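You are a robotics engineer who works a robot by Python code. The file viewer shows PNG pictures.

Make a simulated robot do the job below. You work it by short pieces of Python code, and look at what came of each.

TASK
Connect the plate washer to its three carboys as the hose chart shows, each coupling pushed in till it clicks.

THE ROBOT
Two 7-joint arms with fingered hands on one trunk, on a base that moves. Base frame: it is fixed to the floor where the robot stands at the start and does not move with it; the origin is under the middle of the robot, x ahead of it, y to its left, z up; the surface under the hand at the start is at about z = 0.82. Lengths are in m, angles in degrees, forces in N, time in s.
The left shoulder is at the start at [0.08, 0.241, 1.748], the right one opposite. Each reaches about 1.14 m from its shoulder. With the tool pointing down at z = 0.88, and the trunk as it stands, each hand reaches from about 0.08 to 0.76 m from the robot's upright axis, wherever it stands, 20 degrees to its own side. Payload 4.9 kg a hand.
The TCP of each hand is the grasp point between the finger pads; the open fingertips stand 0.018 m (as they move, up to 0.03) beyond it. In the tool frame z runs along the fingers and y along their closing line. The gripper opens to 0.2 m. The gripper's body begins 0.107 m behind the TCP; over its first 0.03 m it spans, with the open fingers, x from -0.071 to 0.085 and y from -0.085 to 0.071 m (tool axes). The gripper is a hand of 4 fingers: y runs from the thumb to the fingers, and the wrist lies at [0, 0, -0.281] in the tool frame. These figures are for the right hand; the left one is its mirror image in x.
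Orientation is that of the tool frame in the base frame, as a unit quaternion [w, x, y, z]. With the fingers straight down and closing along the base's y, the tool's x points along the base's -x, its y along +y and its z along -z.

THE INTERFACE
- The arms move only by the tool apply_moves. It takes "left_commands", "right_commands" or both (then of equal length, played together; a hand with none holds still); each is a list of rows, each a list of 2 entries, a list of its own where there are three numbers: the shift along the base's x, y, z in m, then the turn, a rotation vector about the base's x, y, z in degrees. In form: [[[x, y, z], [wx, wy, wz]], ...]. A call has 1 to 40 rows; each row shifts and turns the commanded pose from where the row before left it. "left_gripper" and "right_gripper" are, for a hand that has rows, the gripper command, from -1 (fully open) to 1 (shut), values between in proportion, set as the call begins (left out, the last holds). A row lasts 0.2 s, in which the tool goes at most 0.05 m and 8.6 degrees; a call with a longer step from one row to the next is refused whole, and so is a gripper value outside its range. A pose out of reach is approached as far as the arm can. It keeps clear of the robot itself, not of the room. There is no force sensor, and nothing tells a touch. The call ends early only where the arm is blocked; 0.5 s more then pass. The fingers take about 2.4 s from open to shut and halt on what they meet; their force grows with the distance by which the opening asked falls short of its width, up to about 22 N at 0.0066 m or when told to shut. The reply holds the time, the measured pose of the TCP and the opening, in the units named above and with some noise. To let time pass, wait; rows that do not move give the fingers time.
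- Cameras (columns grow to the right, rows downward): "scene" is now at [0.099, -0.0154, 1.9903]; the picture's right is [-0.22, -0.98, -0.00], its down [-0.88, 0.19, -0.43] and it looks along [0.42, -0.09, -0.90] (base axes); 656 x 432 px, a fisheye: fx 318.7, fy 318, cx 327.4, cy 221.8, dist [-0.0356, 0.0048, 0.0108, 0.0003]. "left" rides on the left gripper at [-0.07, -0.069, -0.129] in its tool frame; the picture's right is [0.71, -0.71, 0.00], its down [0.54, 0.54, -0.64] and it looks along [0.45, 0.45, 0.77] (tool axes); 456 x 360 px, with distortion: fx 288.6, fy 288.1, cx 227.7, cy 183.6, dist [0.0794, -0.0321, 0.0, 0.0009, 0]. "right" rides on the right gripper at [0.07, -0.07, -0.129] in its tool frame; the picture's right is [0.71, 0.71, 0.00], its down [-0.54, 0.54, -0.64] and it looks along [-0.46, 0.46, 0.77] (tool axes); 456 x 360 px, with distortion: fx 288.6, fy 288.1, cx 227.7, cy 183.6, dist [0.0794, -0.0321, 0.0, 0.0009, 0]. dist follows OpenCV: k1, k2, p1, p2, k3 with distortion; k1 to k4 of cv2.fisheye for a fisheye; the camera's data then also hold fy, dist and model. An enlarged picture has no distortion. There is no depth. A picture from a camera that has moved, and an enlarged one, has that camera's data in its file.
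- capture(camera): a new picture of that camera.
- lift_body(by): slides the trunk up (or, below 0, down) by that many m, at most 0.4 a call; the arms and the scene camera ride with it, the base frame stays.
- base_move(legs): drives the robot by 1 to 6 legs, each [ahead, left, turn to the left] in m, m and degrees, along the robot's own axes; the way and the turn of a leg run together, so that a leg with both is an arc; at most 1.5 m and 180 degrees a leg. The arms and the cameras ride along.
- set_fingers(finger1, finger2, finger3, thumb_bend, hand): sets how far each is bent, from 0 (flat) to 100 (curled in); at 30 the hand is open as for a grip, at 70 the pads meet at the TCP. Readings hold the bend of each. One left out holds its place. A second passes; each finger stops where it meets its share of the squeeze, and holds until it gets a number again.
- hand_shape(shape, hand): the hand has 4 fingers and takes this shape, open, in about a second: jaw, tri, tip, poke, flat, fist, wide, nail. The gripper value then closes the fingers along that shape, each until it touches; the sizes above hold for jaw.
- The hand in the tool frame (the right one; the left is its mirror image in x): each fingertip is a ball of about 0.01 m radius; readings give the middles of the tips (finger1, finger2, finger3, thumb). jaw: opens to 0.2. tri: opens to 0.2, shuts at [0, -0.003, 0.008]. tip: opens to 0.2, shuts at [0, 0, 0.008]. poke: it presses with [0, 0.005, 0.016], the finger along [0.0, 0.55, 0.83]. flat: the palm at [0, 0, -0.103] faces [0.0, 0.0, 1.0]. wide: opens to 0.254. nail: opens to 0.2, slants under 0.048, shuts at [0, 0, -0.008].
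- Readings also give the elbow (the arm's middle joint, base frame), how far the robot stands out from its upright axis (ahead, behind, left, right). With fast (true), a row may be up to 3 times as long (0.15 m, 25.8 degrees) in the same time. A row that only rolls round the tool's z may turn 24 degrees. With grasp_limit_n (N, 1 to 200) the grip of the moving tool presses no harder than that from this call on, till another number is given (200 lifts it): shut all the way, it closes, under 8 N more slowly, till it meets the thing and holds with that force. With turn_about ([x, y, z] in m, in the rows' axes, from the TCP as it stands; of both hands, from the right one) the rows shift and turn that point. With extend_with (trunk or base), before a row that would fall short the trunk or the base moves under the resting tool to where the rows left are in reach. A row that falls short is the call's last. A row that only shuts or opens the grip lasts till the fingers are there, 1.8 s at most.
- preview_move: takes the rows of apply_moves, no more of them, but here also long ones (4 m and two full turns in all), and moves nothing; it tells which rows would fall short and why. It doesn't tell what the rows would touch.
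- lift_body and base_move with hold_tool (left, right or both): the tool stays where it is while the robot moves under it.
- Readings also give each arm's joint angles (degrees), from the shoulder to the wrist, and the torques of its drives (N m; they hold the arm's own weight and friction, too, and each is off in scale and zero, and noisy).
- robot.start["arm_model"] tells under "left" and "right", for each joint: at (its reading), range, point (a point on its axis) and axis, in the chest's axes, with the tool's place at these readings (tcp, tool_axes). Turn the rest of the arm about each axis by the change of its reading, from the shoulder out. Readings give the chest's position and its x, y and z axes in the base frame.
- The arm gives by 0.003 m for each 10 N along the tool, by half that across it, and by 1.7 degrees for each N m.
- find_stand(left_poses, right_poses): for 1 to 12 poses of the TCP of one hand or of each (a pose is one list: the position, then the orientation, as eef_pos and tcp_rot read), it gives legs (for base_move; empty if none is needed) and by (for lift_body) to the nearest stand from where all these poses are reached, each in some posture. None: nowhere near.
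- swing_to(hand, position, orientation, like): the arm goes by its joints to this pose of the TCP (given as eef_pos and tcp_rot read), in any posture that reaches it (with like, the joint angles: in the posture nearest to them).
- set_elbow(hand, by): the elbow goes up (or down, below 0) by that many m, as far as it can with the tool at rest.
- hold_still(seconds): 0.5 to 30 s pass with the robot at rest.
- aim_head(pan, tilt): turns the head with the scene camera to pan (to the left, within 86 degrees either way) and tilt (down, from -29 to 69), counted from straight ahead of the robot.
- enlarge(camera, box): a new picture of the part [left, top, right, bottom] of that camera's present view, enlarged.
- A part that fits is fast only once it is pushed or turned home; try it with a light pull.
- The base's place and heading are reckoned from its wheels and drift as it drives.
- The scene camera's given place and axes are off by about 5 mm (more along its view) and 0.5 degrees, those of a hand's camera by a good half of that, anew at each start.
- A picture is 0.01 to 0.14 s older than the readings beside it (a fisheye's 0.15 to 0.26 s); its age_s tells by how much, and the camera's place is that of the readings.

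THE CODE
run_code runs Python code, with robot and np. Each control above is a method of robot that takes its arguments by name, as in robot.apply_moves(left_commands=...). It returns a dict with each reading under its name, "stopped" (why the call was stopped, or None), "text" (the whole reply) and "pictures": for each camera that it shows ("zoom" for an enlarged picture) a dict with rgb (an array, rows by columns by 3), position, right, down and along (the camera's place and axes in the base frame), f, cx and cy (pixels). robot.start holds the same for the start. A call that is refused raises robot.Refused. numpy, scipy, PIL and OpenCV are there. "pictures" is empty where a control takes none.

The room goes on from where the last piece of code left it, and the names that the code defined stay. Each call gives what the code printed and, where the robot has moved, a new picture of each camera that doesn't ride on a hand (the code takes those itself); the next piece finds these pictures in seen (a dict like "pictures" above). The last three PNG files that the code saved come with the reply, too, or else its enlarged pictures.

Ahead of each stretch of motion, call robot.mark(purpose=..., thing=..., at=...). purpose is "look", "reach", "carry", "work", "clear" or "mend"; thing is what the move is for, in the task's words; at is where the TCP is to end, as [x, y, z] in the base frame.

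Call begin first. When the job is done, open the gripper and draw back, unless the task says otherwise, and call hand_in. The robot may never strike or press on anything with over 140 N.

Request:
begin()

```text
The code runs in /workdir/runs/start0.
clock: 0.0
left_eef_pos: [0.6646, 0.1256, 1.1598]
left_tcp_rot: [-0.001, 0.0, 1.0, 0.002]
left_opening: 0.1998
left_shape: jaw
left_bend: [30.0, 30.0, 30.0, 30.0]
left_fingertips: [[-0.1104, 0.0, 0.0086], [0.0, 0.1097, 0.0086], [0.1106, 0.0001, 0.0081], [-0.0001, -0.1108, 0.0083]]
left_joint angles: [-14.7, 19.8, 4.7, 90.3, -1.7, -109.9, 99.7]
left_joint torques: [1.22, 26.58, 1.49, 11.29, 0.02, 0.23, 0.22]
left_elbow: [0.2657, 0.1983, 1.3399]
right_eef_pos: [0.5429, -0.4249, 1.1559]
right_tcp_rot: [-0.002, 0.0, 1.0, 0.0]
right_opening: 0.1999
right_shape: jaw
right_bend: [30.0, 30.0, 30.0, 30.0]
right_fingertips: [[0.1087, -0.0002, 0.0077], [0.0009, 0.1084, 0.0081], [-0.109, 0.0003, 0.0078], [0.0002, -0.1099, 0.0082]]
right_joint angles: [21.2, 7.7, 0.6, 106.1, 0.0, -113.6, -111.8]
right_joint torques: [-0.09, 19.32, -1.33, 12.94, -0.01, 0.09, 0.07]
right_elbow: [0.1755, -0.2808, 1.3092]
trunk travel left (down, up): [-0.766, 0.074]
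robot x, y, heading: [0.0006, -0.0036, -0.0]
stands out: [0.787, 0.3, 0.335, 0.547]
chest position: [0.0059, -0.0019, 1.7472]
chest axes: [[1.0, 0.0, -0.0037], [0.0, 1.0, 0.0009], [0.0037, -0.0009, 1.0]]
head pan, tilt: [-12.4, 64.3]
at 0 s; pictures: scene
```

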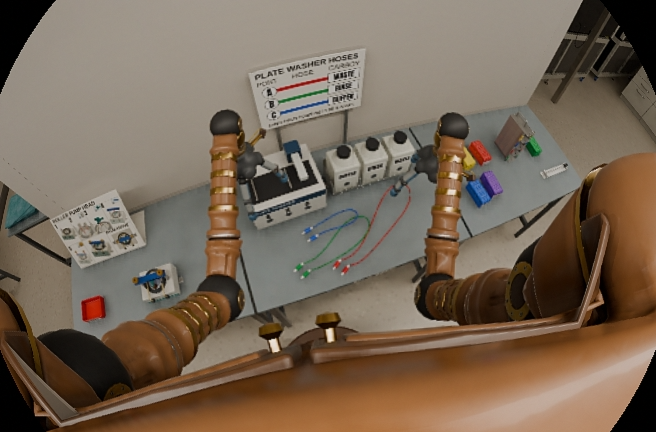

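```python
import numpy as np, cv2, json
from PIL import Image
print(robot.start.keys())
print({k:v for k,v in robot.start['pictures']['scene'].items() if k!='rgb'})
print(robot.start['arm_model'])
def save(p,name):
    Image.fromarray(np.asarray(p['rgb']).astype(np.uint8)).save(name)
Z={}
for n,b in dict(chart=[240,40,380,135],work=[235,125,425,290],hose=[280,180,420,290]).items():
    r=robot.enlarge(camera='scene',box=b)
    Z[n]=r['pictures']['zoom']; save(Z[n],n+'.png')
    print(n,Z[n]['rgb'].shape,{k:v for k,v in Z[n].items() if k!='rgb'})
```

```text
dict_keys(['stopped', 'text', 'clock', 'left_eef_pos', 'left_tcp_rot', 'left_opening', 'left_shape', 'left_bend', 'left_fingertips', 'left_joint angles', 'left_joint torques', 'left_elbow', 'right_eef_pos', 'right_tcp_rot', 'right_opening', 'right_shape', 'right_bend', 'right_fingertips', 'right_joint angles', 'right_joint torques', 'right_elbow', 'trunk travel left (down, up)', 'robot x, y, heading', 'stands out', 'chest position', 'chest axes', 'head pan, tilt', 'pictures', 'arm_model'])
{'position': array([ 0.099 , -0.0154,  1.9903]), 'right': array([-2.153e-01, -9.765e-01, -1.000e-04]), 'down': array([-0.8815,  0.1944, -0.4303]), 'along': array([ 0.4203, -0.0926, -0.9027]), 'f': 318.7, 'cx': 327.4, 'cy': 221.8, 'fy': 318.0, 'dist': array([-0.0356,  0.0048,  0.0108,  0.0003]), 'model': 'fisheye', 'age_s': 0.227}
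{'left': {'at': [-14.71, 19.79, 4.72, 90.28, -1.73, -109.86, 99.68], 'range': [[-107.0, 107.0], [-66.0, 124.0], [-147.0, 147.0], [2.0, 147.0], [-164.0, 164.0], [-115.0, 115.0], [-172.0, 172.0]], 'point': [[0.0732, 0.2426, 0.1105], [0.0736, 0.2425, 0.0002], [0.118, 0.2309, -0.1259], [0.26, 0.1971, -0.4059], [0.396, 0.1727, -0.3991], [0.6557, 0.1284, -0.3021], [0.6561, 0.1283, -0.3721]], 'axis': [[-0.0037, 0.0009, 1.0], [-0.2539, -0.9672, -0.0001], [-0.331, 0.0868, 0.9396], [-0.1783, -0.9836, 0.0281], [-0.925, 0.1578, -0.3456], [-0.1681, -0.9858, -0.0002], [-0.0063, 0.0009, 1.0]], 'slides': [False, False, False, False, False, False, False], 'tcp': [0.6575, 0.1281, -0.5828], 'tool_axes': [[-1.0, 0.0, -0.0063], [0.0, 1.0, -0.0009], [0.0063, -0.0009, -1.0]]}, 'right': {'at': [21.24, 7.65, 0.6, 106.1, -0.03, -113.61, -111.83], 'range': [[-107.0, 107.0], [-66.0, 124.0], [-147.0, 147.0], [2.0, 147.0], [-164.0, 164.0], [-115.0, 115.0], [-172.0, 172.0]], 'point': [[0.0732, -0.2393, 0.1109], [0.0736, -0.2394, 0.0006], [0.0907, -0.246, -0.1323], [0.1688, -0.2766, -0.4367], [0.2964, -0.3278, -0.4209], [0.5345, -0.4234, -0.3069], [0.5349, -0.4234, -0.3769]], 'axis': [[0.0037, -0.0009, -1.0], [-0.3623, -0.9321, -0.0005], [0.1278, -0.0491, -0.9906], [-0.3719, -0.9283, -0.0019], [0.848, -0.3405, 0.4062], [-0.3721, -0.9282, -0.0014], [0.0062, -0.0009, -1.0]], 'slides': [False, False, False, False, False, False, False], 'tcp': [0.5362, -0.4236, -0.5876], 'tool_axes': [[-1.0, 0.0002, -0.0062], [0.0002, 1.0, -0.0009], [0.0062, -0.0009, -1.0]]}}
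chart (656, 656, 3) {'position': array([ 0.099 , -0.0154,  1.9903]), 'right': array([-2.153e-01, -9.765e-01, -1.000e-04]), 'down': array([-0.8815,  0.1944, -0.4303]), 'along': array([ 0.4203, -0.0926, -0.9027]), 'f': 1275.7, 'cx': 412.5, 'cy': 937.4, 'age_s': 0.227}
work (656, 656, 3) {'position': array([ 0.099 , -0.0154,  1.9903]), 'right': array([-2.153e-01, -9.765e-01, -1.000e-04]), 'down': array([-0.8815,  0.1944, -0.4303]), 'along': array([ 0.4203, -0.0926, -0.9027]), 'f': 1025.3, 'cx': 318.2, 'cy': 379.6, 'age_s': 0.227}
hose (656, 656, 3) {'position': array([ 0.099 , -0.0154,  1.9903]), 'right': array([-2.153e-01, -9.765e-01, -1.000e-04]), 'down': array([-0.8815,  0.1944, -0.4303]), 'along': array([ 0.4203, -0.0926, -0.9027]), 'f': 1432.5, 'cx': 218.1, 'cy': 264.2, 'age_s': 0.227}
at 0 s; pictures: chart.png, work.png, hose.png
```

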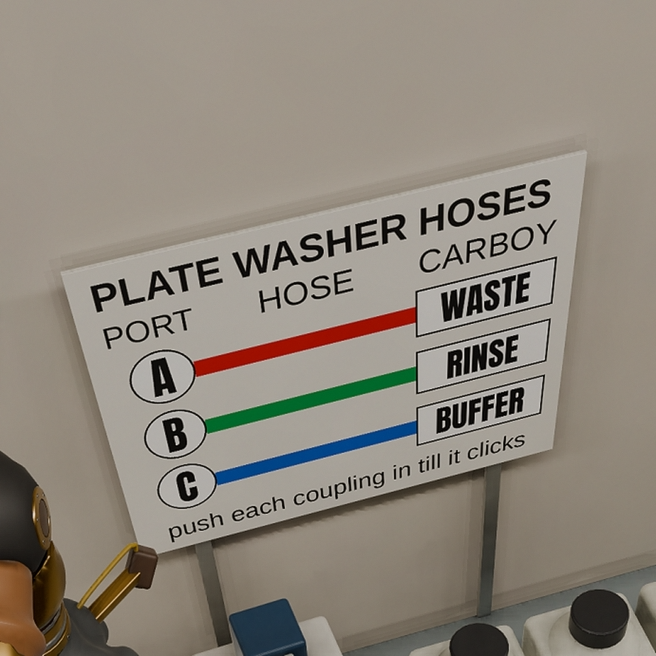

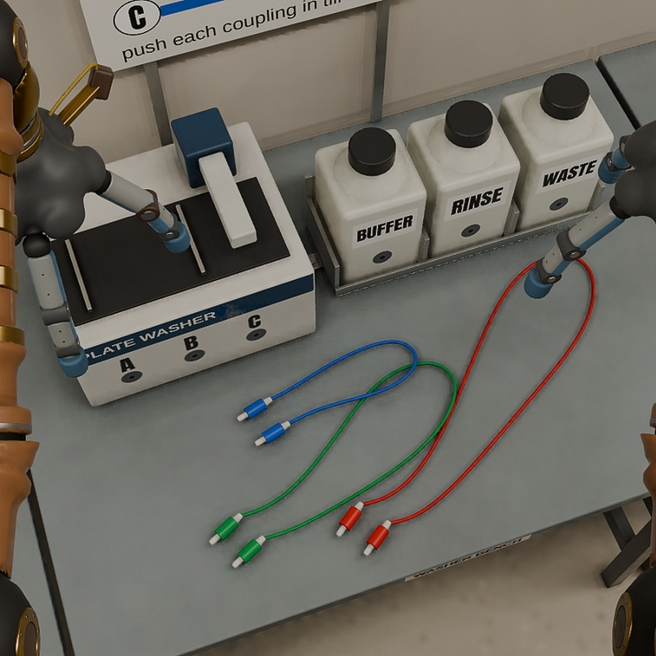

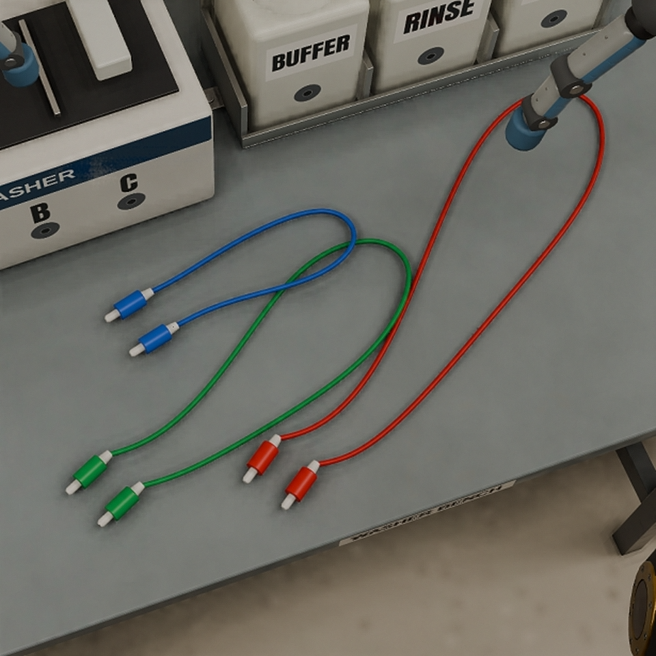

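```python
for n in ['left','right']:
    r=robot.capture(camera=n)
    p=r['pictures'][n]; Z[n+'0']=p
    Image.fromarray(np.asarray(p['rgb']).astype(np.uint8)).resize((912,720),Image.LANCZOS).save(n+'0.png')
    print(n,{k:v for k,v in p.items() if k!='rgb'})
r=robot.enlarge(camera='scene',box=[285,215,360,290]); Z['plugs']=r['pictures']['zoom']; save(Z['plugs'],'plugs.png')
```

```text
left {'position': array([0.7355, 0.0572, 1.2891]), 'right': array([-0.7076, -0.7066,  0.0022]), 'down': array([-0.5397,  0.5424,  0.6438]), 'along': array([-0.4562,  0.4545, -0.7651]), 'f': 288.6, 'cx': 227.7, 'cy': 183.6, 'fy': 288.1, 'dist': array([ 0.0794, -0.0321,  0.    ,  0.0009,  0.    ]), 'model': 'radial', 'age_s': 0.044}
right {'position': array([ 0.4758, -0.4959,  1.2834]), 'right': array([-7.078e-01,  7.064e-01,  2.000e-04]), 'down': array([0.541 , 0.5418, 0.6432]), 'along': array([ 0.4542,  0.4553, -0.7657]), 'f': 288.6, 'cx': 227.7, 'cy': 183.6, 'fy': 288.1, 'dist': array([ 0.0794, -0.0321,  0.    ,  0.0009,  0.    ]), 'model': 'radial', 'age_s': 0.033}
at 0 s; pictures: left0.png, right0.png, plugs.png
```

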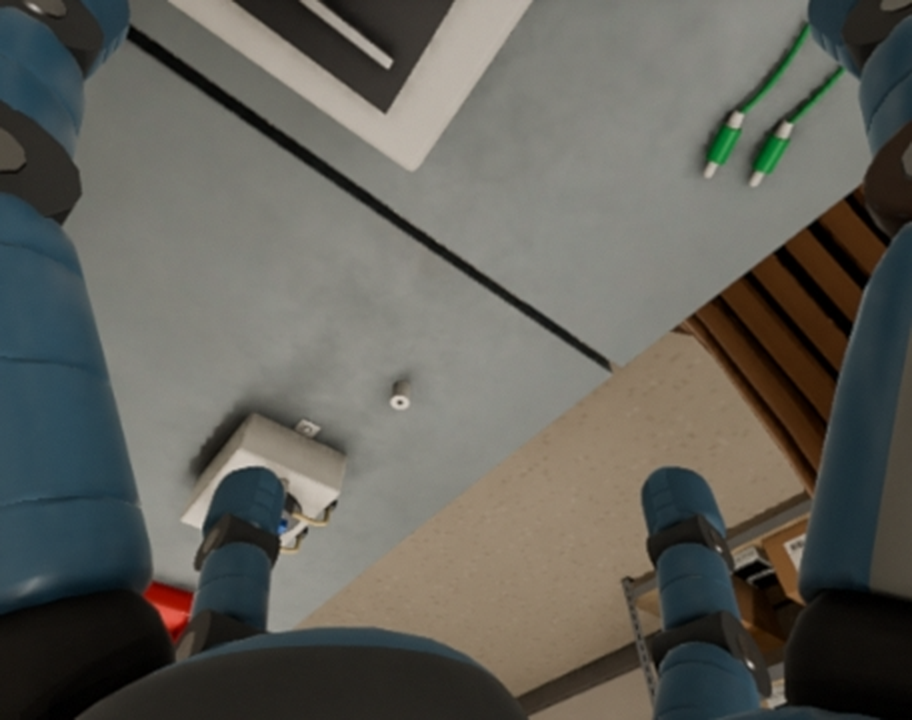

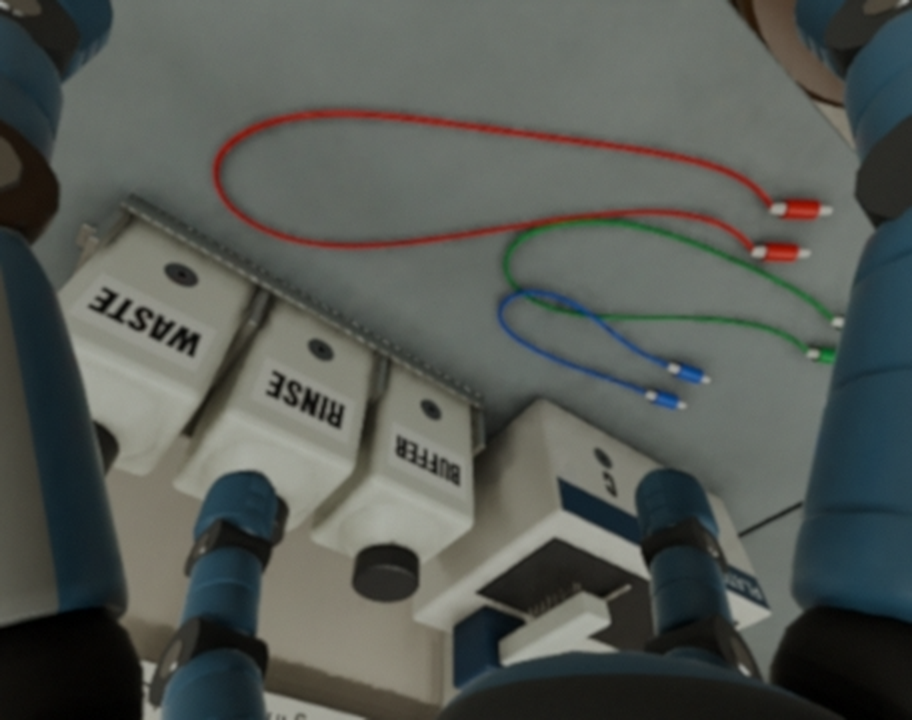

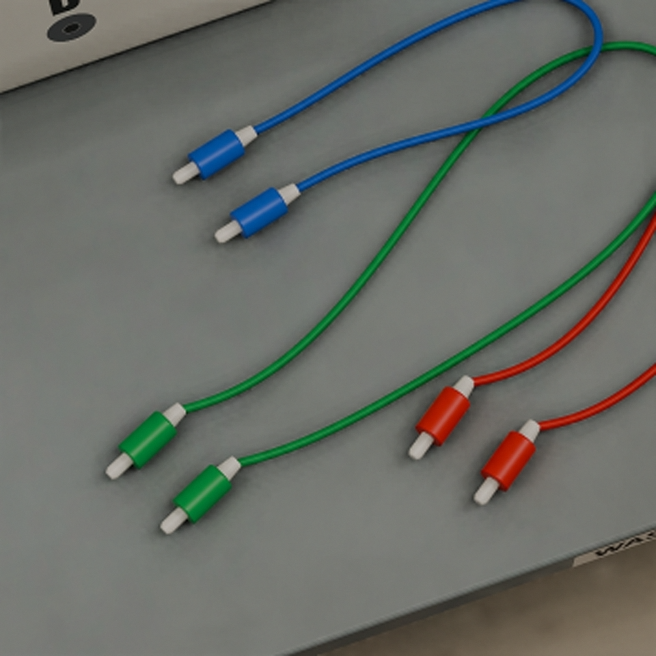

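```python
def zoom(cam,box,name):
    r=robot.enlarge(camera=cam,box=[int(b) for b in box]); p=r['pictures']['zoom']; Z[name]=p; save(p,name+'.png'); return p
def ray(p,u,v):
    fy=p.get('fy',p['f'])
    x=(u-p['cx'])/p['f']; y=(v-p['cy'])/fy
    if 'dist' in p and p.get('model'):
        K=np.array([[p['f'],0,p['cx']],[0,fy,p['cy']],[0,0,1]])
        pt=np.array([[[u,v]]],float)
        if p['model']=='fisheye': x,y=cv2.fisheye.undistortPoints(pt,K,np.array(p['dist'],float))[0,0]
        else: x,y=cv2.undistortPoints(pt,K,np.array(p['dist'],float))[0,0]
    d=np.array(p['right'])*x+np.array(p['down'])*y+np.array(p['along'])
    return np.array(p['position'],float),d/np.linalg.norm(d)
def proj(p,P):
    P=np.atleast_2d(np.array(P,float))-np.array(p['position'])
    c=np.stack([P@np.array(p['right']),P@np.array(p['down']),P@np.array(p['along'])],1)
    fy=p.get('fy',p['f'])
    K=np.array([[p['f'],0,p['cx']],[0,fy,p['cy']],[0,0,1]])
    if 'dist' in p and p.get('model'):
        if p['model']=='fisheye': o=cv2.fisheye.projectPoints(c[None],np.zeros(3),np.zeros(3),K,np.array(p['dist'],float))[0][0]
        else: o=cv2.projectPoints(c,np.zeros(3),np.zeros(3),K,np.array(p['dist'],float))[0][:,0]
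    else: o=np.stack([c[:,0]/c[:,2]*p['f']+p['cx'],c[:,1]/c[:,2]*fy+p['cy']],1)
    return o.squeeze()
def onz(p,u,v,z):
    o,d=ray(p,u,v); return o+d*(z-o[2])/d[2]
def tri(obs):
    A=np.zeros((3,3));b=np.zeros(3);R=[]
    for p,u,v in obs:
        o,d=ray(p,u,v);M=np.eye(3)-np.outer(d,d);A+=M;b+=M@o;R.append((o,M))
    X=np.linalg.solve(A,b)
    return X,[round(float(np.linalg.norm(M@(X-o))),4) for o,M in R]
np.set_printoptions(precision=4,suppress=True)
zoom('scene',[255,165,335,245],'s_wash')
zoom('scene',[330,130,420,220],'s_carb')
zoom('right',[60,60,330,330],'r_sock')
```

```text
at 0 s; pictures: s_wash.png, s_carb.png, r_sock.png
```

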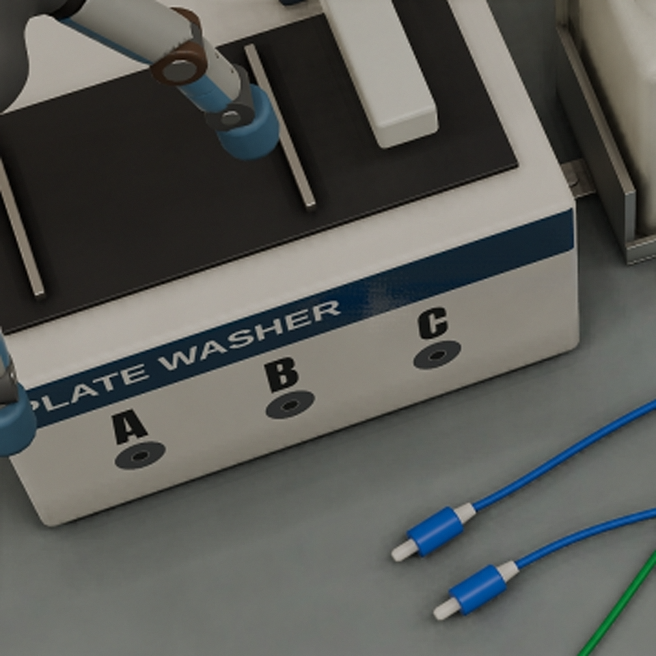

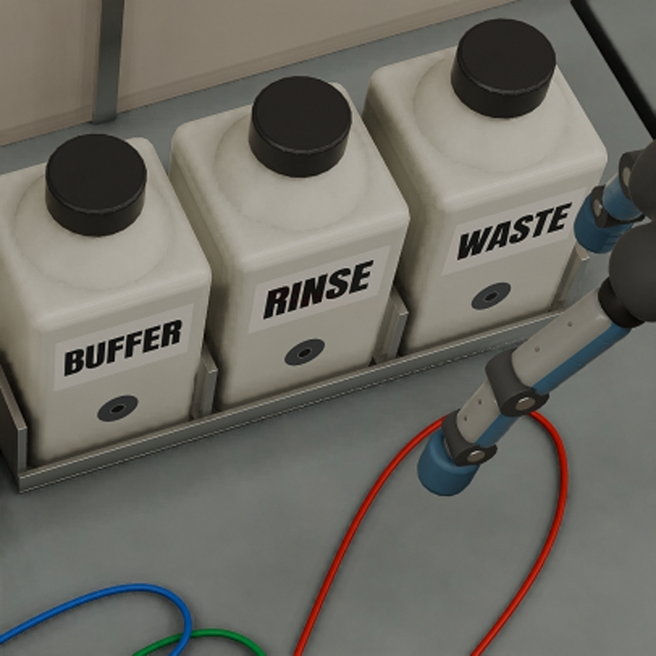

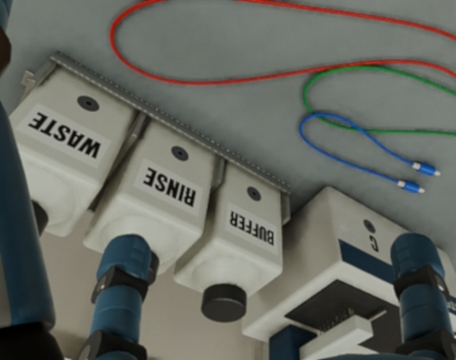

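```python
zoom('right',[290,70,440,220],'r_plugs')
zoom('left',[320,20,420,120],'l_plugs')
zoom('left',[60,0,340,280],'l_wash')
```

```text
at 0 s; pictures: r_plugs.png, l_plugs.png, l_wash.png
```

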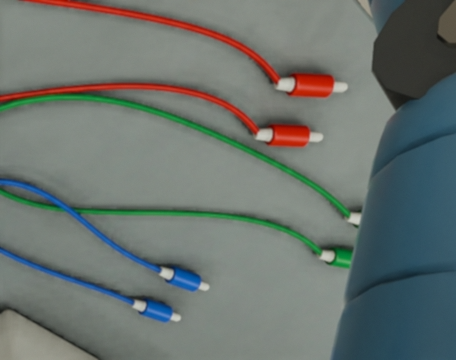

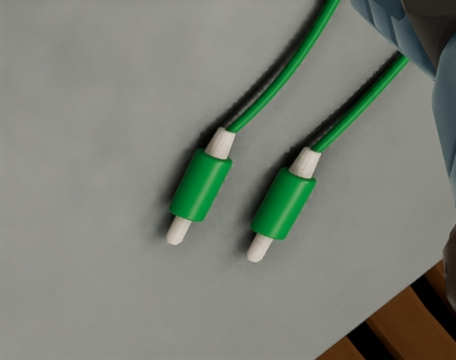

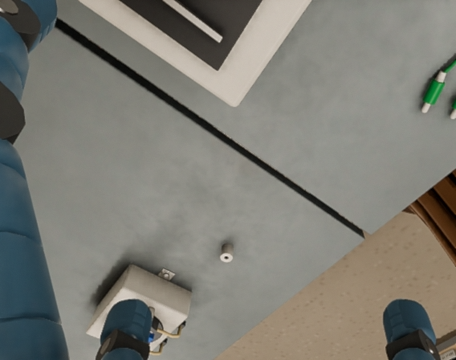

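```python
S={}
S['C']=tri([(Z['s_wash'],437,354),(Z['r_sock'],370,226)])
S['BUF']=tri([(Z['s_carb'],117.5,408),(Z['r_sock'],253.5,194)])
S['RIN']=tri([(Z['s_carb'],304.5,352),(Z['r_sock'],179.5,153.5)])
S['WAS']=tri([(Z['s_carb'],491,296),(Z['r_sock'],88,103)])
for k,v in S.items(): print(k,v)
zc=S['C'][0][2]
print('A',onz(Z['s_wash'],140,455,zc),'B',onz(Z['s_wash'],290,404,zc))
P=Z['plugs']
for n,obs in dict(b1tip=[(P,175,181),(Z['r_plugs'],181,319)],b1tail=[(P,256,131),(Z['r_plugs'],133,303)],
 b2tip=[(P,217,240),(Z['r_plugs'],210,288)],b2tail=[(P,299,188),(Z['r_plugs'],160,271)],
 g1tip=[(P,109,476),(Z['l_plugs'],171,243)],g1tail=[(P,183,408),(Z['l_plugs'],227,129),(Z['r_plugs'],321,255)],
 g2tip=[(P,164,531),(Z['l_plugs'],252,260)],g2tail=[(P,238,461),(Z['l_plugs'],313,150),(Z['r_plugs'],349,217)],
 r1tip=[(P,413,457),(Z['r_plugs'],324,137)],r1tail=[(P,467,379),(Z['r_plugs'],256,133)],
 r2tip=[(P,479,502),(Z['r_plugs'],347,87)],r2tail=[(P,533,422),(Z['r_plugs'],277,84)]).items():
    print(n,tri(obs))
# washer corners
print(onz(Z['s_wash'],50,526,.82),onz(Z['s_wash'],578,348,.82))
print(onz(Z['s_carb'],20,492,.82),onz(Z['s_carb'],580,322,.82))
print(tri([(Z['s_wash'],578,348),(Z['r_sock'],328,187)]))
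print('table edge',onz(Z['work'],330,605,.82),onz(Z['work'],650,495,.82))
```

```text
C (array([ 0.6885, -0.0678,  0.888 ]), [0.0002, 0.0002])
BUF (array([ 0.7606, -0.2433,  0.8931]), [0.0006, 0.0006])
RIN (array([ 0.7715, -0.3611,  0.8981]), [0.0005, 0.0005])
WAS (array([ 0.7803, -0.4792,  0.9059]), [0.0003, 0.0003])
A [0.6641 0.0879 0.888 ] B [0.6761 0.01   0.888 ]
b1tip (array([ 0.6033, -0.0258,  0.8422]), [0.0015, 0.0015])
b1tail (array([ 0.6222, -0.0717,  0.8422]), [0.0018, 0.0018])
b2tip (array([ 0.5671, -0.0405,  0.8421]), [0.0016, 0.0016])
b2tail (array([ 0.5863, -0.0867,  0.8423]), [0.002, 0.002])
g1tip (array([0.4601, 0.0406, 0.828 ]), [0.0066, 0.0066])
g1tail (array([ 0.4871, -0.0002,  0.8315]), [0.0076, 0.0062, 0.0023])
g2tip (array([0.4271, 0.019 , 0.828 ]), [0.0064, 0.0064])
g2tail (array([ 0.4544, -0.0216,  0.8315]), [0.0075, 0.0061, 0.0021])
r1tip (array([ 0.4367, -0.1114,  0.8402]), [0.0024, 0.0024])
r1tail (array([ 0.4698, -0.1467,  0.8382]), [0.0019, 0.0019])
r2tip (array([ 0.4087, -0.1373,  0.8393]), [0.0029, 0.0029])
r2tail (array([ 0.4416, -0.1727,  0.8394]), [0.0025, 0.0025])
[0.6682 0.146  0.82  ] [ 0.7117 -0.1464  0.82  ]
[ 0.7574 -0.1845  0.82  ] [ 0.8029 -0.5659  0.82  ]
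(array([ 0.7007, -0.1435,  0.8466]), [0.0026, 0.0026])
table edge [ 0.3619 -0.0871  0.82  ] [ 0.4083 -0.4912  0.82  ]
at 0 s; pictures: none, as the robot has not moved
```

```python
zoom('scene',[380,110,480,210],'s_rhand')
zoom('scene',[200,110,300,210],'s_lhand')
zoom('scene',[280,135,345,200],'s_wtop')
import inspect
print([m for m in dir(robot) if not m.startswith('_')])
```

```text
['Refused', 'start']
at 0 s; pictures: s_rhand.png, s_lhand.png, s_wtop.png
```

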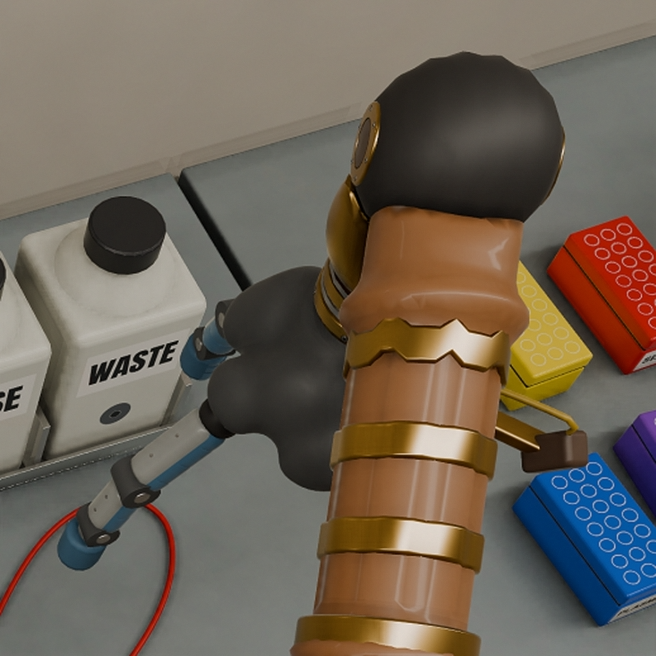

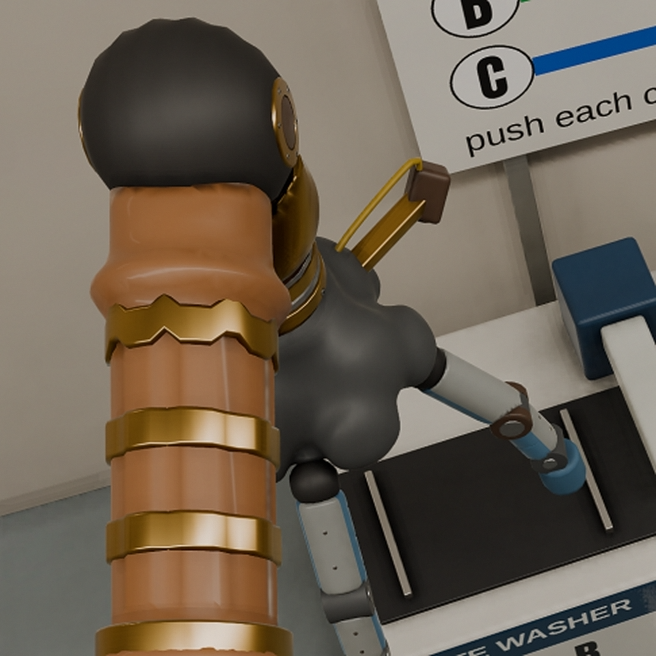

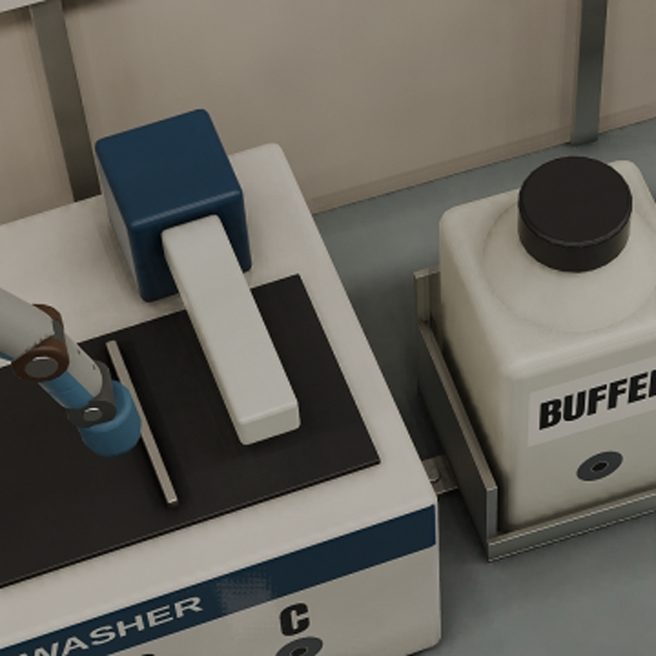

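```python
from scipy.spatial.transform import Rotation as Rot, Slerp
from scipy.optimize import least_squares
def q2R(q): return Rot.from_quat([q[1],q[2],q[3],q[0]]).as_matrix()
def R2q(R):
    x,y,z,w=Rot.from_matrix(R).as_quat(); return [float(w),float(x),float(y),float(z)]
def toolR(head,a):
    h=np.radians(head); a=np.radians(a)
    f=np.array([np.cos(h),np.sin(h),0]); up=np.array([0,0,1.])
    z=f*np.cos(a)-up*np.sin(a); x=f*np.sin(a)+up*np.cos(a)
    return np.stack([x,np.cross(z,x),z],1)
AM=robot.start['arm_model']
def fk(hand,q,chest,axes=np.eye(3)):
    m=AM[hand]; R=np.eye(3); t=np.zeros(3); pts=[]
    for i in range(7):
        p=np.array(m['point'][i]); ax=np.array(m['axis'][i]); ax=ax/np.linalg.norm(ax)
        pts.append(R@p+t)
        Ri=Rot.from_rotvec(ax*np.radians(q[i]-m['at'][i])).as_matrix()
        t=R@(p-Ri@p)+t; R=R@Ri
    A=np.array(axes).T
    return A@(R@np.array(m['tcp'])+t)+chest, A@R@np.array(m['tool_axes']).T, np.array(pts)@A.T+chest
def ik(hand,P,R,q0,chest,w=0.002):
    lo,hi=np.array(AM[hand]['range']).T
    def f(q):
        p,r,_=fk(hand,q,chest); return np.r_[(p-P)*100,Rot.from_matrix(r@R.T).as_rotvec()*30,(q-q0)*w]
    s=least_squares(f,np.clip(q0,lo+2.1,hi-2.1),bounds=(lo+2,hi-2)); return s.x,np.linalg.norm(s.fun[:6])
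st=robot.start
ch=np.array(st['chest position']); print(fk('right',st['right_joint angles'],ch,st['chest axes'])[0])
poses=dict(b2=([.577,-.064,.84],112),BUF=([.745,-.243,.89],5),C=([.675,-.07,.888],9),g2=([.44,0,.84],123),RIN=([.757,-.361,.895],5),g1=([.475,.02,.84],123),B=([.662,.008,.888],9),r2=([.425,-.155,.84],133),WAS=([.766,-.48,.9],5),r1=([.453,-.13,.84],133),A=([.65,.086,.888],9))
for dz in [-.12,-.17,-.22,-.3]:
    print(dz); q=np.array(st['right_joint angles'],float)
    for n,(p,h) in poses.items():
        q0=np.array([0,30,0,50,0,-40,-30 if h>60 else 80.])
        q,e=ik('right',np.array(p),toolR(h,46),q0,ch+[0,0,dz]); print('  ',n,q.round(0),round(e,3))
```

```text
[ 0.5406 -0.4247  1.1577]
-0.12
   b2 [ -4.  21.   8.  49.  36. -91. -31.] 0.0
   BUF [  1.   3.   1.  80.   8. -39.  79.] 0.0
   C [ -8.  -3. -11.  86. -11. -40. 105.] 0.001
   g2 [ -6.   5.  -4.  70.  40. -95. -27.] 0.001
   RIN [ 10.   7.   6.  76.  21. -43.  58.] 0.001
   g1 [ -9.  11.  -2.  63.  41. -93. -27.] 0.001
   B [-15.  -0. -15.  83. -21. -43. 121.] 0.001
   r2 [   4.    7.    3.   68.   28. -109.  -49.] 0.001
   WAS [ 21.  15.   9.  67.  30. -47.  41.] 0.001
   r1 [   2.   10.    2.   63.   29. -107.  -47.] 0.001
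   A [-23.   5. -17.  78. -28. -47. 134.] 0.001
-0.17
   b2 [ -3.  17.   5.  61.  38. -97. -25.] 0.001
   BUF [  1.   2.   1.  88.   7. -47.  80.] 0.0
   C [ -8.  -4. -11.  94. -10. -47. 103.] 0.001
   g2 [  -6.    3.   -4.   79.   41. -101.  -22.] 0.001
   RIN [ 10.   6.   7.  84.  19. -50.  61.] 0.001
   g1 [ -8.   9.  -4.  73.  41. -98. -21.] 0.001
   B [-14.  -1. -15.  91. -18. -49. 117.] 0.001
   r2 [  51.    7.  -50.   78.   37. -113.  -40.] 0.008
   WAS [ 20.  13.  10.  76.  27. -54.  46.] 0.001
   r1 [   9.    8.   -6.   74.   33. -113.  -41.] 0.002
   A [-22.   3. -18.  86. -25. -53. 129.] 0.001
-0.22
   b2 [  -3.   16.    4.   71.   40. -103.  -20.] 0.001
   BUF [  1.   2.   1.  95.   6. -53.  81.] 0.001
   C [ -8.  -4. -11. 101.  -9. -54. 102.] 0.001
   g2 [  -5.    2.   -4.   88.   42. -106.  -17.] 0.001
   RIN [  9.   6.   7.  91.  17. -56.  64.] 0.001
   g1 [  -7.    7.   -4.   82.   42. -104.  -16.] 0.001
   B [-14.  -1. -15.  98. -17. -56. 114.] 0.001
   r2 [  75.   13.  -83.   86.   51. -113.  -29.] 0.005
   WAS [ 19.  13.  11.  83.  25. -60.  49.] 0.001
   r1 [  54.   12.  -62.   82.   48. -113.  -29.] 0.004
   A [-21.   3. -18.  93. -23. -59. 126.] 0.001
-0.3
   b2 [  -2.   15.    3.   83.   43. -112.  -11.] 0.001
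   BUF [  1.   3.   1. 105.   6. -64.  82.] 0.001
   C [ -9.  -3. -10. 111.  -8. -65. 100.] 0.001
   g2 [  26.    3.  -37.   99.   46. -113.   -8.] 0.01
   RIN [  9.   7.   7. 101.  15. -67.  68.] 0.001
   g1 [  -7.    7.   -4.   93.   45. -112.   -8.] 0.001
   B [-15.  -0. -15. 108. -15. -67. 111.] 0.001
   r2 [  78.   22.  -92.   97.   65. -113.  -15.] 0.003
   WAS [ 19.  14.  11.  93.  22. -70.  54.] 0.001
   r1 [  66.   21.  -81.   94.   63. -113.  -15.] 0.003
   A [-22.   4. -18. 103. -21. -69. 121.] 0.001
at 0 s; pictures: none, as the robot has not moved
```

```python
def show(r,h='right'):
    print('t',r['clock'],'stopped',r['stopped'],'pos',r[h+'_eef_pos'],'rot',r[h+'_tcp_rot'],'bend',r[h+'_bend'],'open',r[h+'_opening'])
    print(' tips',r[h+'_fingertips']); print(' q',r[h+'_joint angles'],'tau',r[h+'_joint torques'],'chest',r['chest position'])
def cap(cam,name,scale=2):
    r=robot.capture(camera=cam); p=r['pictures'][cam]; p['state']={k:v for k,v in r.items() if k not in('pictures','text')}; Z[name]=p
    im=Image.fromarray(np.asarray(p['rgb']).astype(np.uint8)); im.resize((im.width*scale,im.height*scale),Image.LANCZOS).save(name+'.png'); return p
robot.mark(purpose='reach',thing='coupling of the blue hose',at=[0.577,-0.064,0.84])
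r=robot.set_fingers(finger2=55,finger3=100,thumb_bend=55,hand='right'); show(r)
cap('right','r1'); zoom('scene',[380,110,480,210],'s_rhand')
print(Z['r1']['state'].keys())
```

```text
t 2.0 stopped None pos [0.5436, -0.4255, 1.1563] rot [-0.002, 0.0, 1.0, 0.0] bend [30.0, 51.0, 59.0, 55.0] open 0.1046
 tips [[0.1087, -0.0002, 0.0077], [-0.0001, 0.0552, 0.0126], [-0.036, -0.001, 0.0108], [0.0002, -0.0476, 0.0092]]
 q [21.2, 7.6, 0.6, 106.3, 0.0, -113.8, -111.8] tau [0.18, 19.67, -1.04, 12.74, -0.13, 0.02, 0.14] chest [0.0058, -0.0018, 1.7472]
dict_keys(['stopped', 'taken'])
at 2 s; pictures: scene, r1.png, s_rhand.png
```

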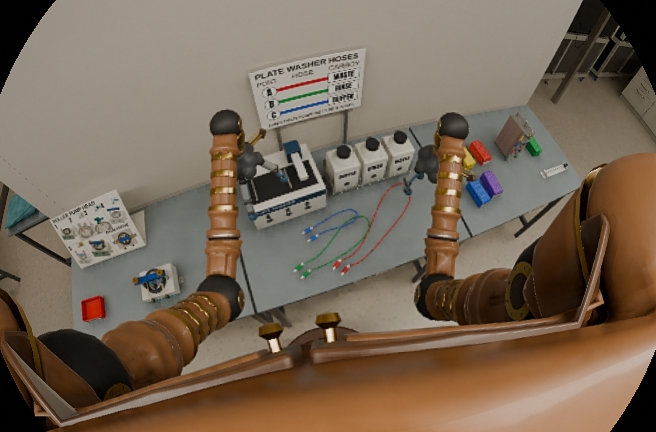

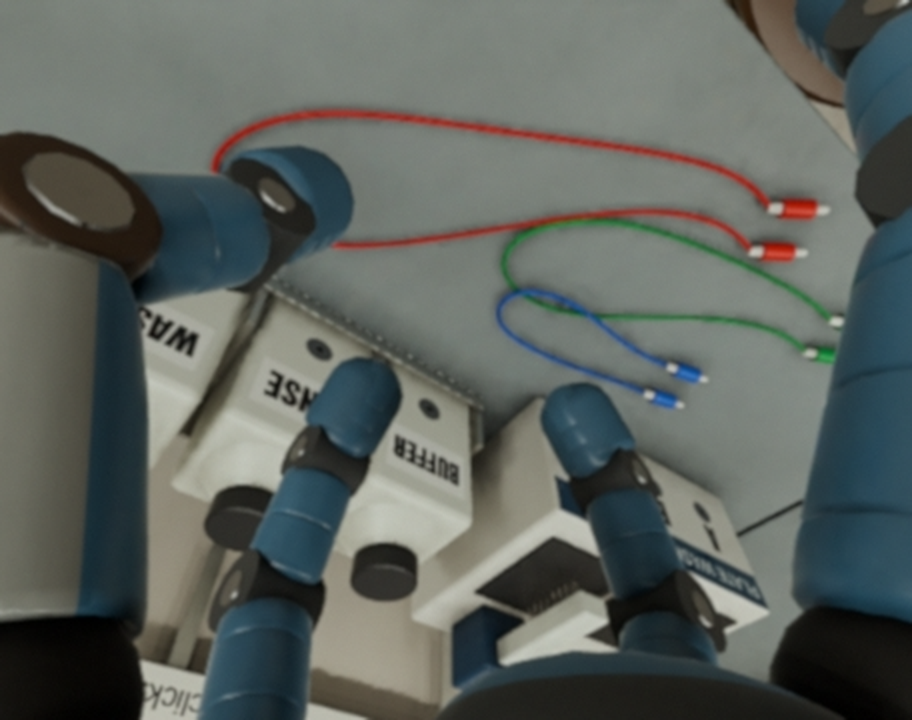

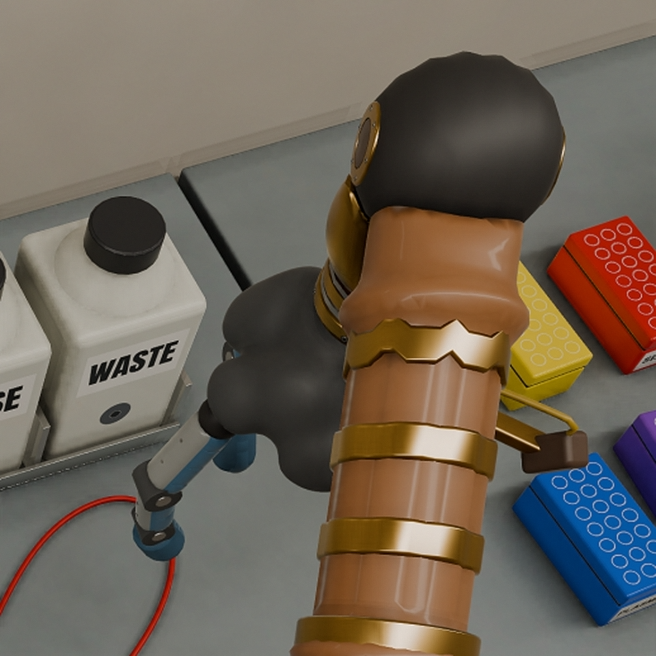

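```python
print(r['text'])
r=robot.hold_still(seconds=1.0); show(r)
cap('right','r1')
```

```text
clock: 2.0
left_eef_pos: [0.6641, 0.126, 1.1601]
left_tcp_rot: [-0.001, 0.0, 1.0, 0.002]
left_opening: 0.1998
left_shape: jaw
left_bend: [30.0, 30.0, 30.0, 30.0]
left_fingertips: [[-0.1104, 0.0, 0.0086], [0.0, 0.1097, 0.0086], [0.1106, 0.0001, 0.0081], [-0.0001, -0.1108, 0.0083]]
left_joint angles: [-14.7, 19.8, 4.7, 90.3, -1.8, -110.0, 99.7]
left_joint torques: [1.31, 26.64, 1.24, 11.12, 0.1, 0.34, 0.17]
left_elbow: [0.2657, 0.1983, 1.3399]
right_eef_pos: [0.5436, -0.4255, 1.1563]
right_tcp_rot: [-0.002, 0.0, 1.0, 0.0]
right_opening: 0.1046
right_shape: fingers
right_bend: [30.0, 51.0, 59.0, 55.0]
right_fingertips: [[0.1087, -0.0002, 0.0077], [-0.0001, 0.0552, 0.0126], [-0.036, -0.001, 0.0108], [0.0002, -0.0476, 0.0092]]
right_joint angles: [21.2, 7.6, 0.6, 106.3, 0.0, -113.8, -111.8]
right_joint torques: [0.18, 19.67, -1.04, 12.74, -0.13, 0.02, 0.14]
right_elbow: [0.1724, -0.2772, 1.3105]
trunk travel left (down, up): [-0.766, 0.074]
robot x, y, heading: [0.0006, -0.0036, -0.0]
stands out: [0.786, 0.3, 0.335, 0.522]
chest position: [0.0058, -0.0018, 1.7472]
chest axes: [[1.0, 0.0, -0.0036], [0.0, 1.0, 0.0009], [0.0036, -0.0009, 1.0]]
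head pan, tilt: [-12.4, 64.3]
t 3.0 stopped None pos [0.5437, -0.4256, 1.1562] rot [-0.002, 0.0, 1.0, 0.0] bend [30.0, 55.0, 76.0, 55.0] open 0.1036
 tips [[0.1087, -0.0002, 0.0077], [-0.0006, 0.0477, 0.0086], [-0.0018, -0.0001, -0.0067], [0.0003, -0.0461, 0.0082]]
 q [21.2, 7.6, 0.6, 106.3, 0.0, -113.8, -111.8] tau [0.11, 19.33, -0.88, 12.39, -0.12, 0.0, 0.1] chest [0.0059, -0.0019, 1.7472]
at 3 s; pictures: scene, r1.png
```

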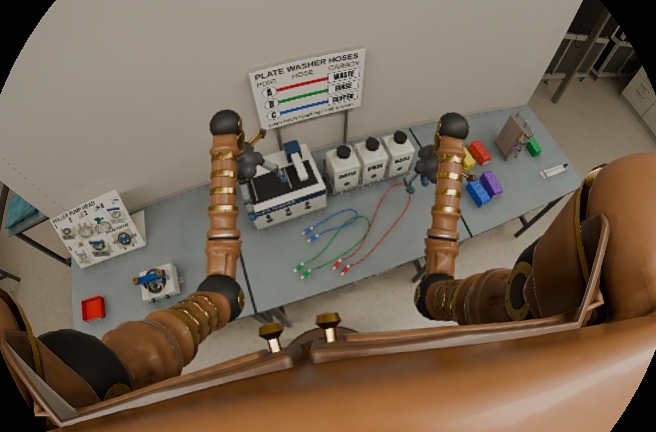

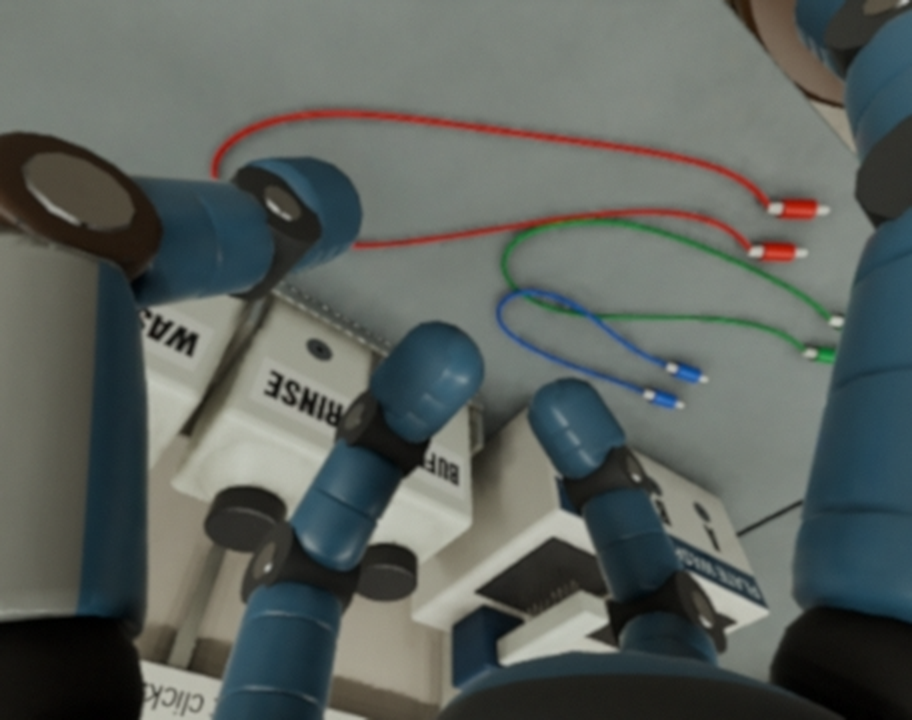

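```python
LAST={'r':r}
def pose(h='right'):
    s=LAST['r']; return np.array(s[h+'_eef_pos'],float),q2R(s[h+'_tcp_rot'])
def path_rows(way,vmax=0.035,wmax=6.5,n=None,smooth=True):
    # way: list of (P,R); rounded corners, eased timing
    Ps=np.array([w[0] for w in way],float); Rs=Rot.from_matrix(np.array([w[1] for w in way]))
    seg=np.array([max(np.linalg.norm(Ps[i+1]-Ps[i])/vmax,np.degrees((Rs[i+1]*Rs[i].inv()).magnitude())/wmax,1e-3) for i in range(len(way)-1)])
    T=np.r_[0,np.cumsum(seg)]
    if n is None: n=int(np.ceil(T[-1]+ (2 if T[-1]>2 else 0.5)))
    w=np.ones(n)
    if n>=5: w[[0,-1]]=0.33; w[[1,-2]]=0.7
    elif n>=3: w[[0,-1]]=0.6
    s=np.r_[0,np.cumsum(w)]/w.sum()*T[-1]; s=np.clip(s,0,T[-1])
    Pp=np.stack([np.interp(s,T,Ps[:,k]) for k in range(3)],1); Rr=Slerp(T,Rs)(s)
    if smooth and len(way)>2 and n>4:
        Q=Pp.copy(); Q[1:-1]=0.25*Pp[:-2]+0.5*Pp[1:-1]+0.25*Pp[2:]; Pp=Q
    return [[(Pp[i+1]-Pp[i]).tolist(),np.degrees((Rr[i+1]*Rr[i].inv()).as_rotvec()).tolist()] for i in range(n)]
def go(way,h='right',preview=False,vmax=0.035,wmax=6.5,n=None,**kw):
    rows=path_rows([pose(h)]+list(way),vmax,wmax,n)
    if preview: return robot.preview_move(**{h+'_commands':rows})['text']
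    r=robot.apply_moves(**{h+'_commands':rows},**kw); LAST['r']=r; show(r,h); return r
def do(r,h='right'):
    LAST['r']=r; show(r,h); return r
Rb=toolR(112,48)
rr=path_rows([pose(),(np.array([0.56,-0.075,1.075]),Rb)])
pl,Rl=pose('left')
rl=path_rows([(pl,Rl),(np.array([0.52,0.44,1.16]),Rl)],n=12)
rl=rl+[[[0,0,0],[0,0,0]]]*(len(rr)-len(rl))
print(len(rr),len(rl))
print(robot.preview_move(left_commands=rl,right_commands=rr)['text'])
```

```text
15 15
every row is in reach
left fingertips at the last pose, as now bent (base frame): [[0.631, 0.441, 1.153], [0.521, 0.551, 1.153], [0.411, 0.441, 1.153], [0.521, 0.331, 1.153]]
right fingertips at the last pose, as now bent (base frame): [[0.527, 0.006, 1.142], [0.602, -0.051, 1.069], [0.562, -0.08, 1.079], [0.514, -0.087, 1.07]]
at 3 s; pictures: scene
```

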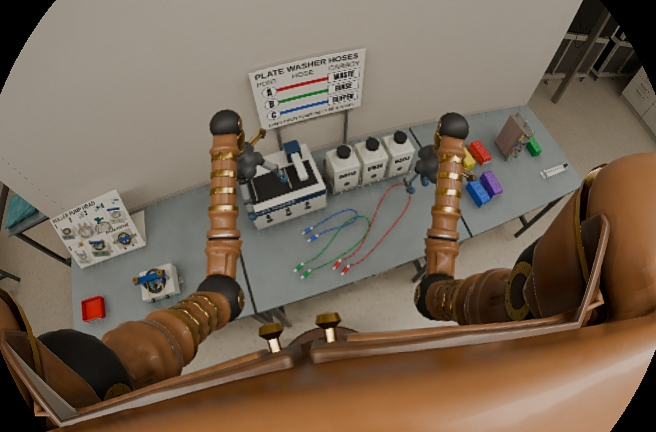

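```python
robot.mark(purpose='reach',thing='coupling of the blue hose',at=[0.577,-0.064,0.84])
r=do(robot.apply_moves(left_commands=rl,right_commands=rr))
cap('right','r2'); cap('left','l2')
zoom('scene',[270,150,400,280],'s2')
```

```text
t 11.9 stopped None pos [0.5597, -0.0736, 1.0753] rot [-0.297, 0.521, 0.775, 0.198] bend [30.0, 55.0, 100.0, 55.0] open 0.1037
 tips [[0.1087, -0.0002, 0.0077], [-0.0002, 0.0485, 0.0084], [0.0266, -0.0001, -0.0581], [0.0003, -0.0461, 0.0082]]
 q [51.8, 25.8, -75.9, 79.5, 66.7, -88.3, -3.3] tau [0.22, 17.65, 5.2, 12.3, 1.4, -0.08, 0.1] chest [0.0053, 0.0004, 1.7484]
at 12 s; pictures: scene, r2.png, l2.png, s2.png
```

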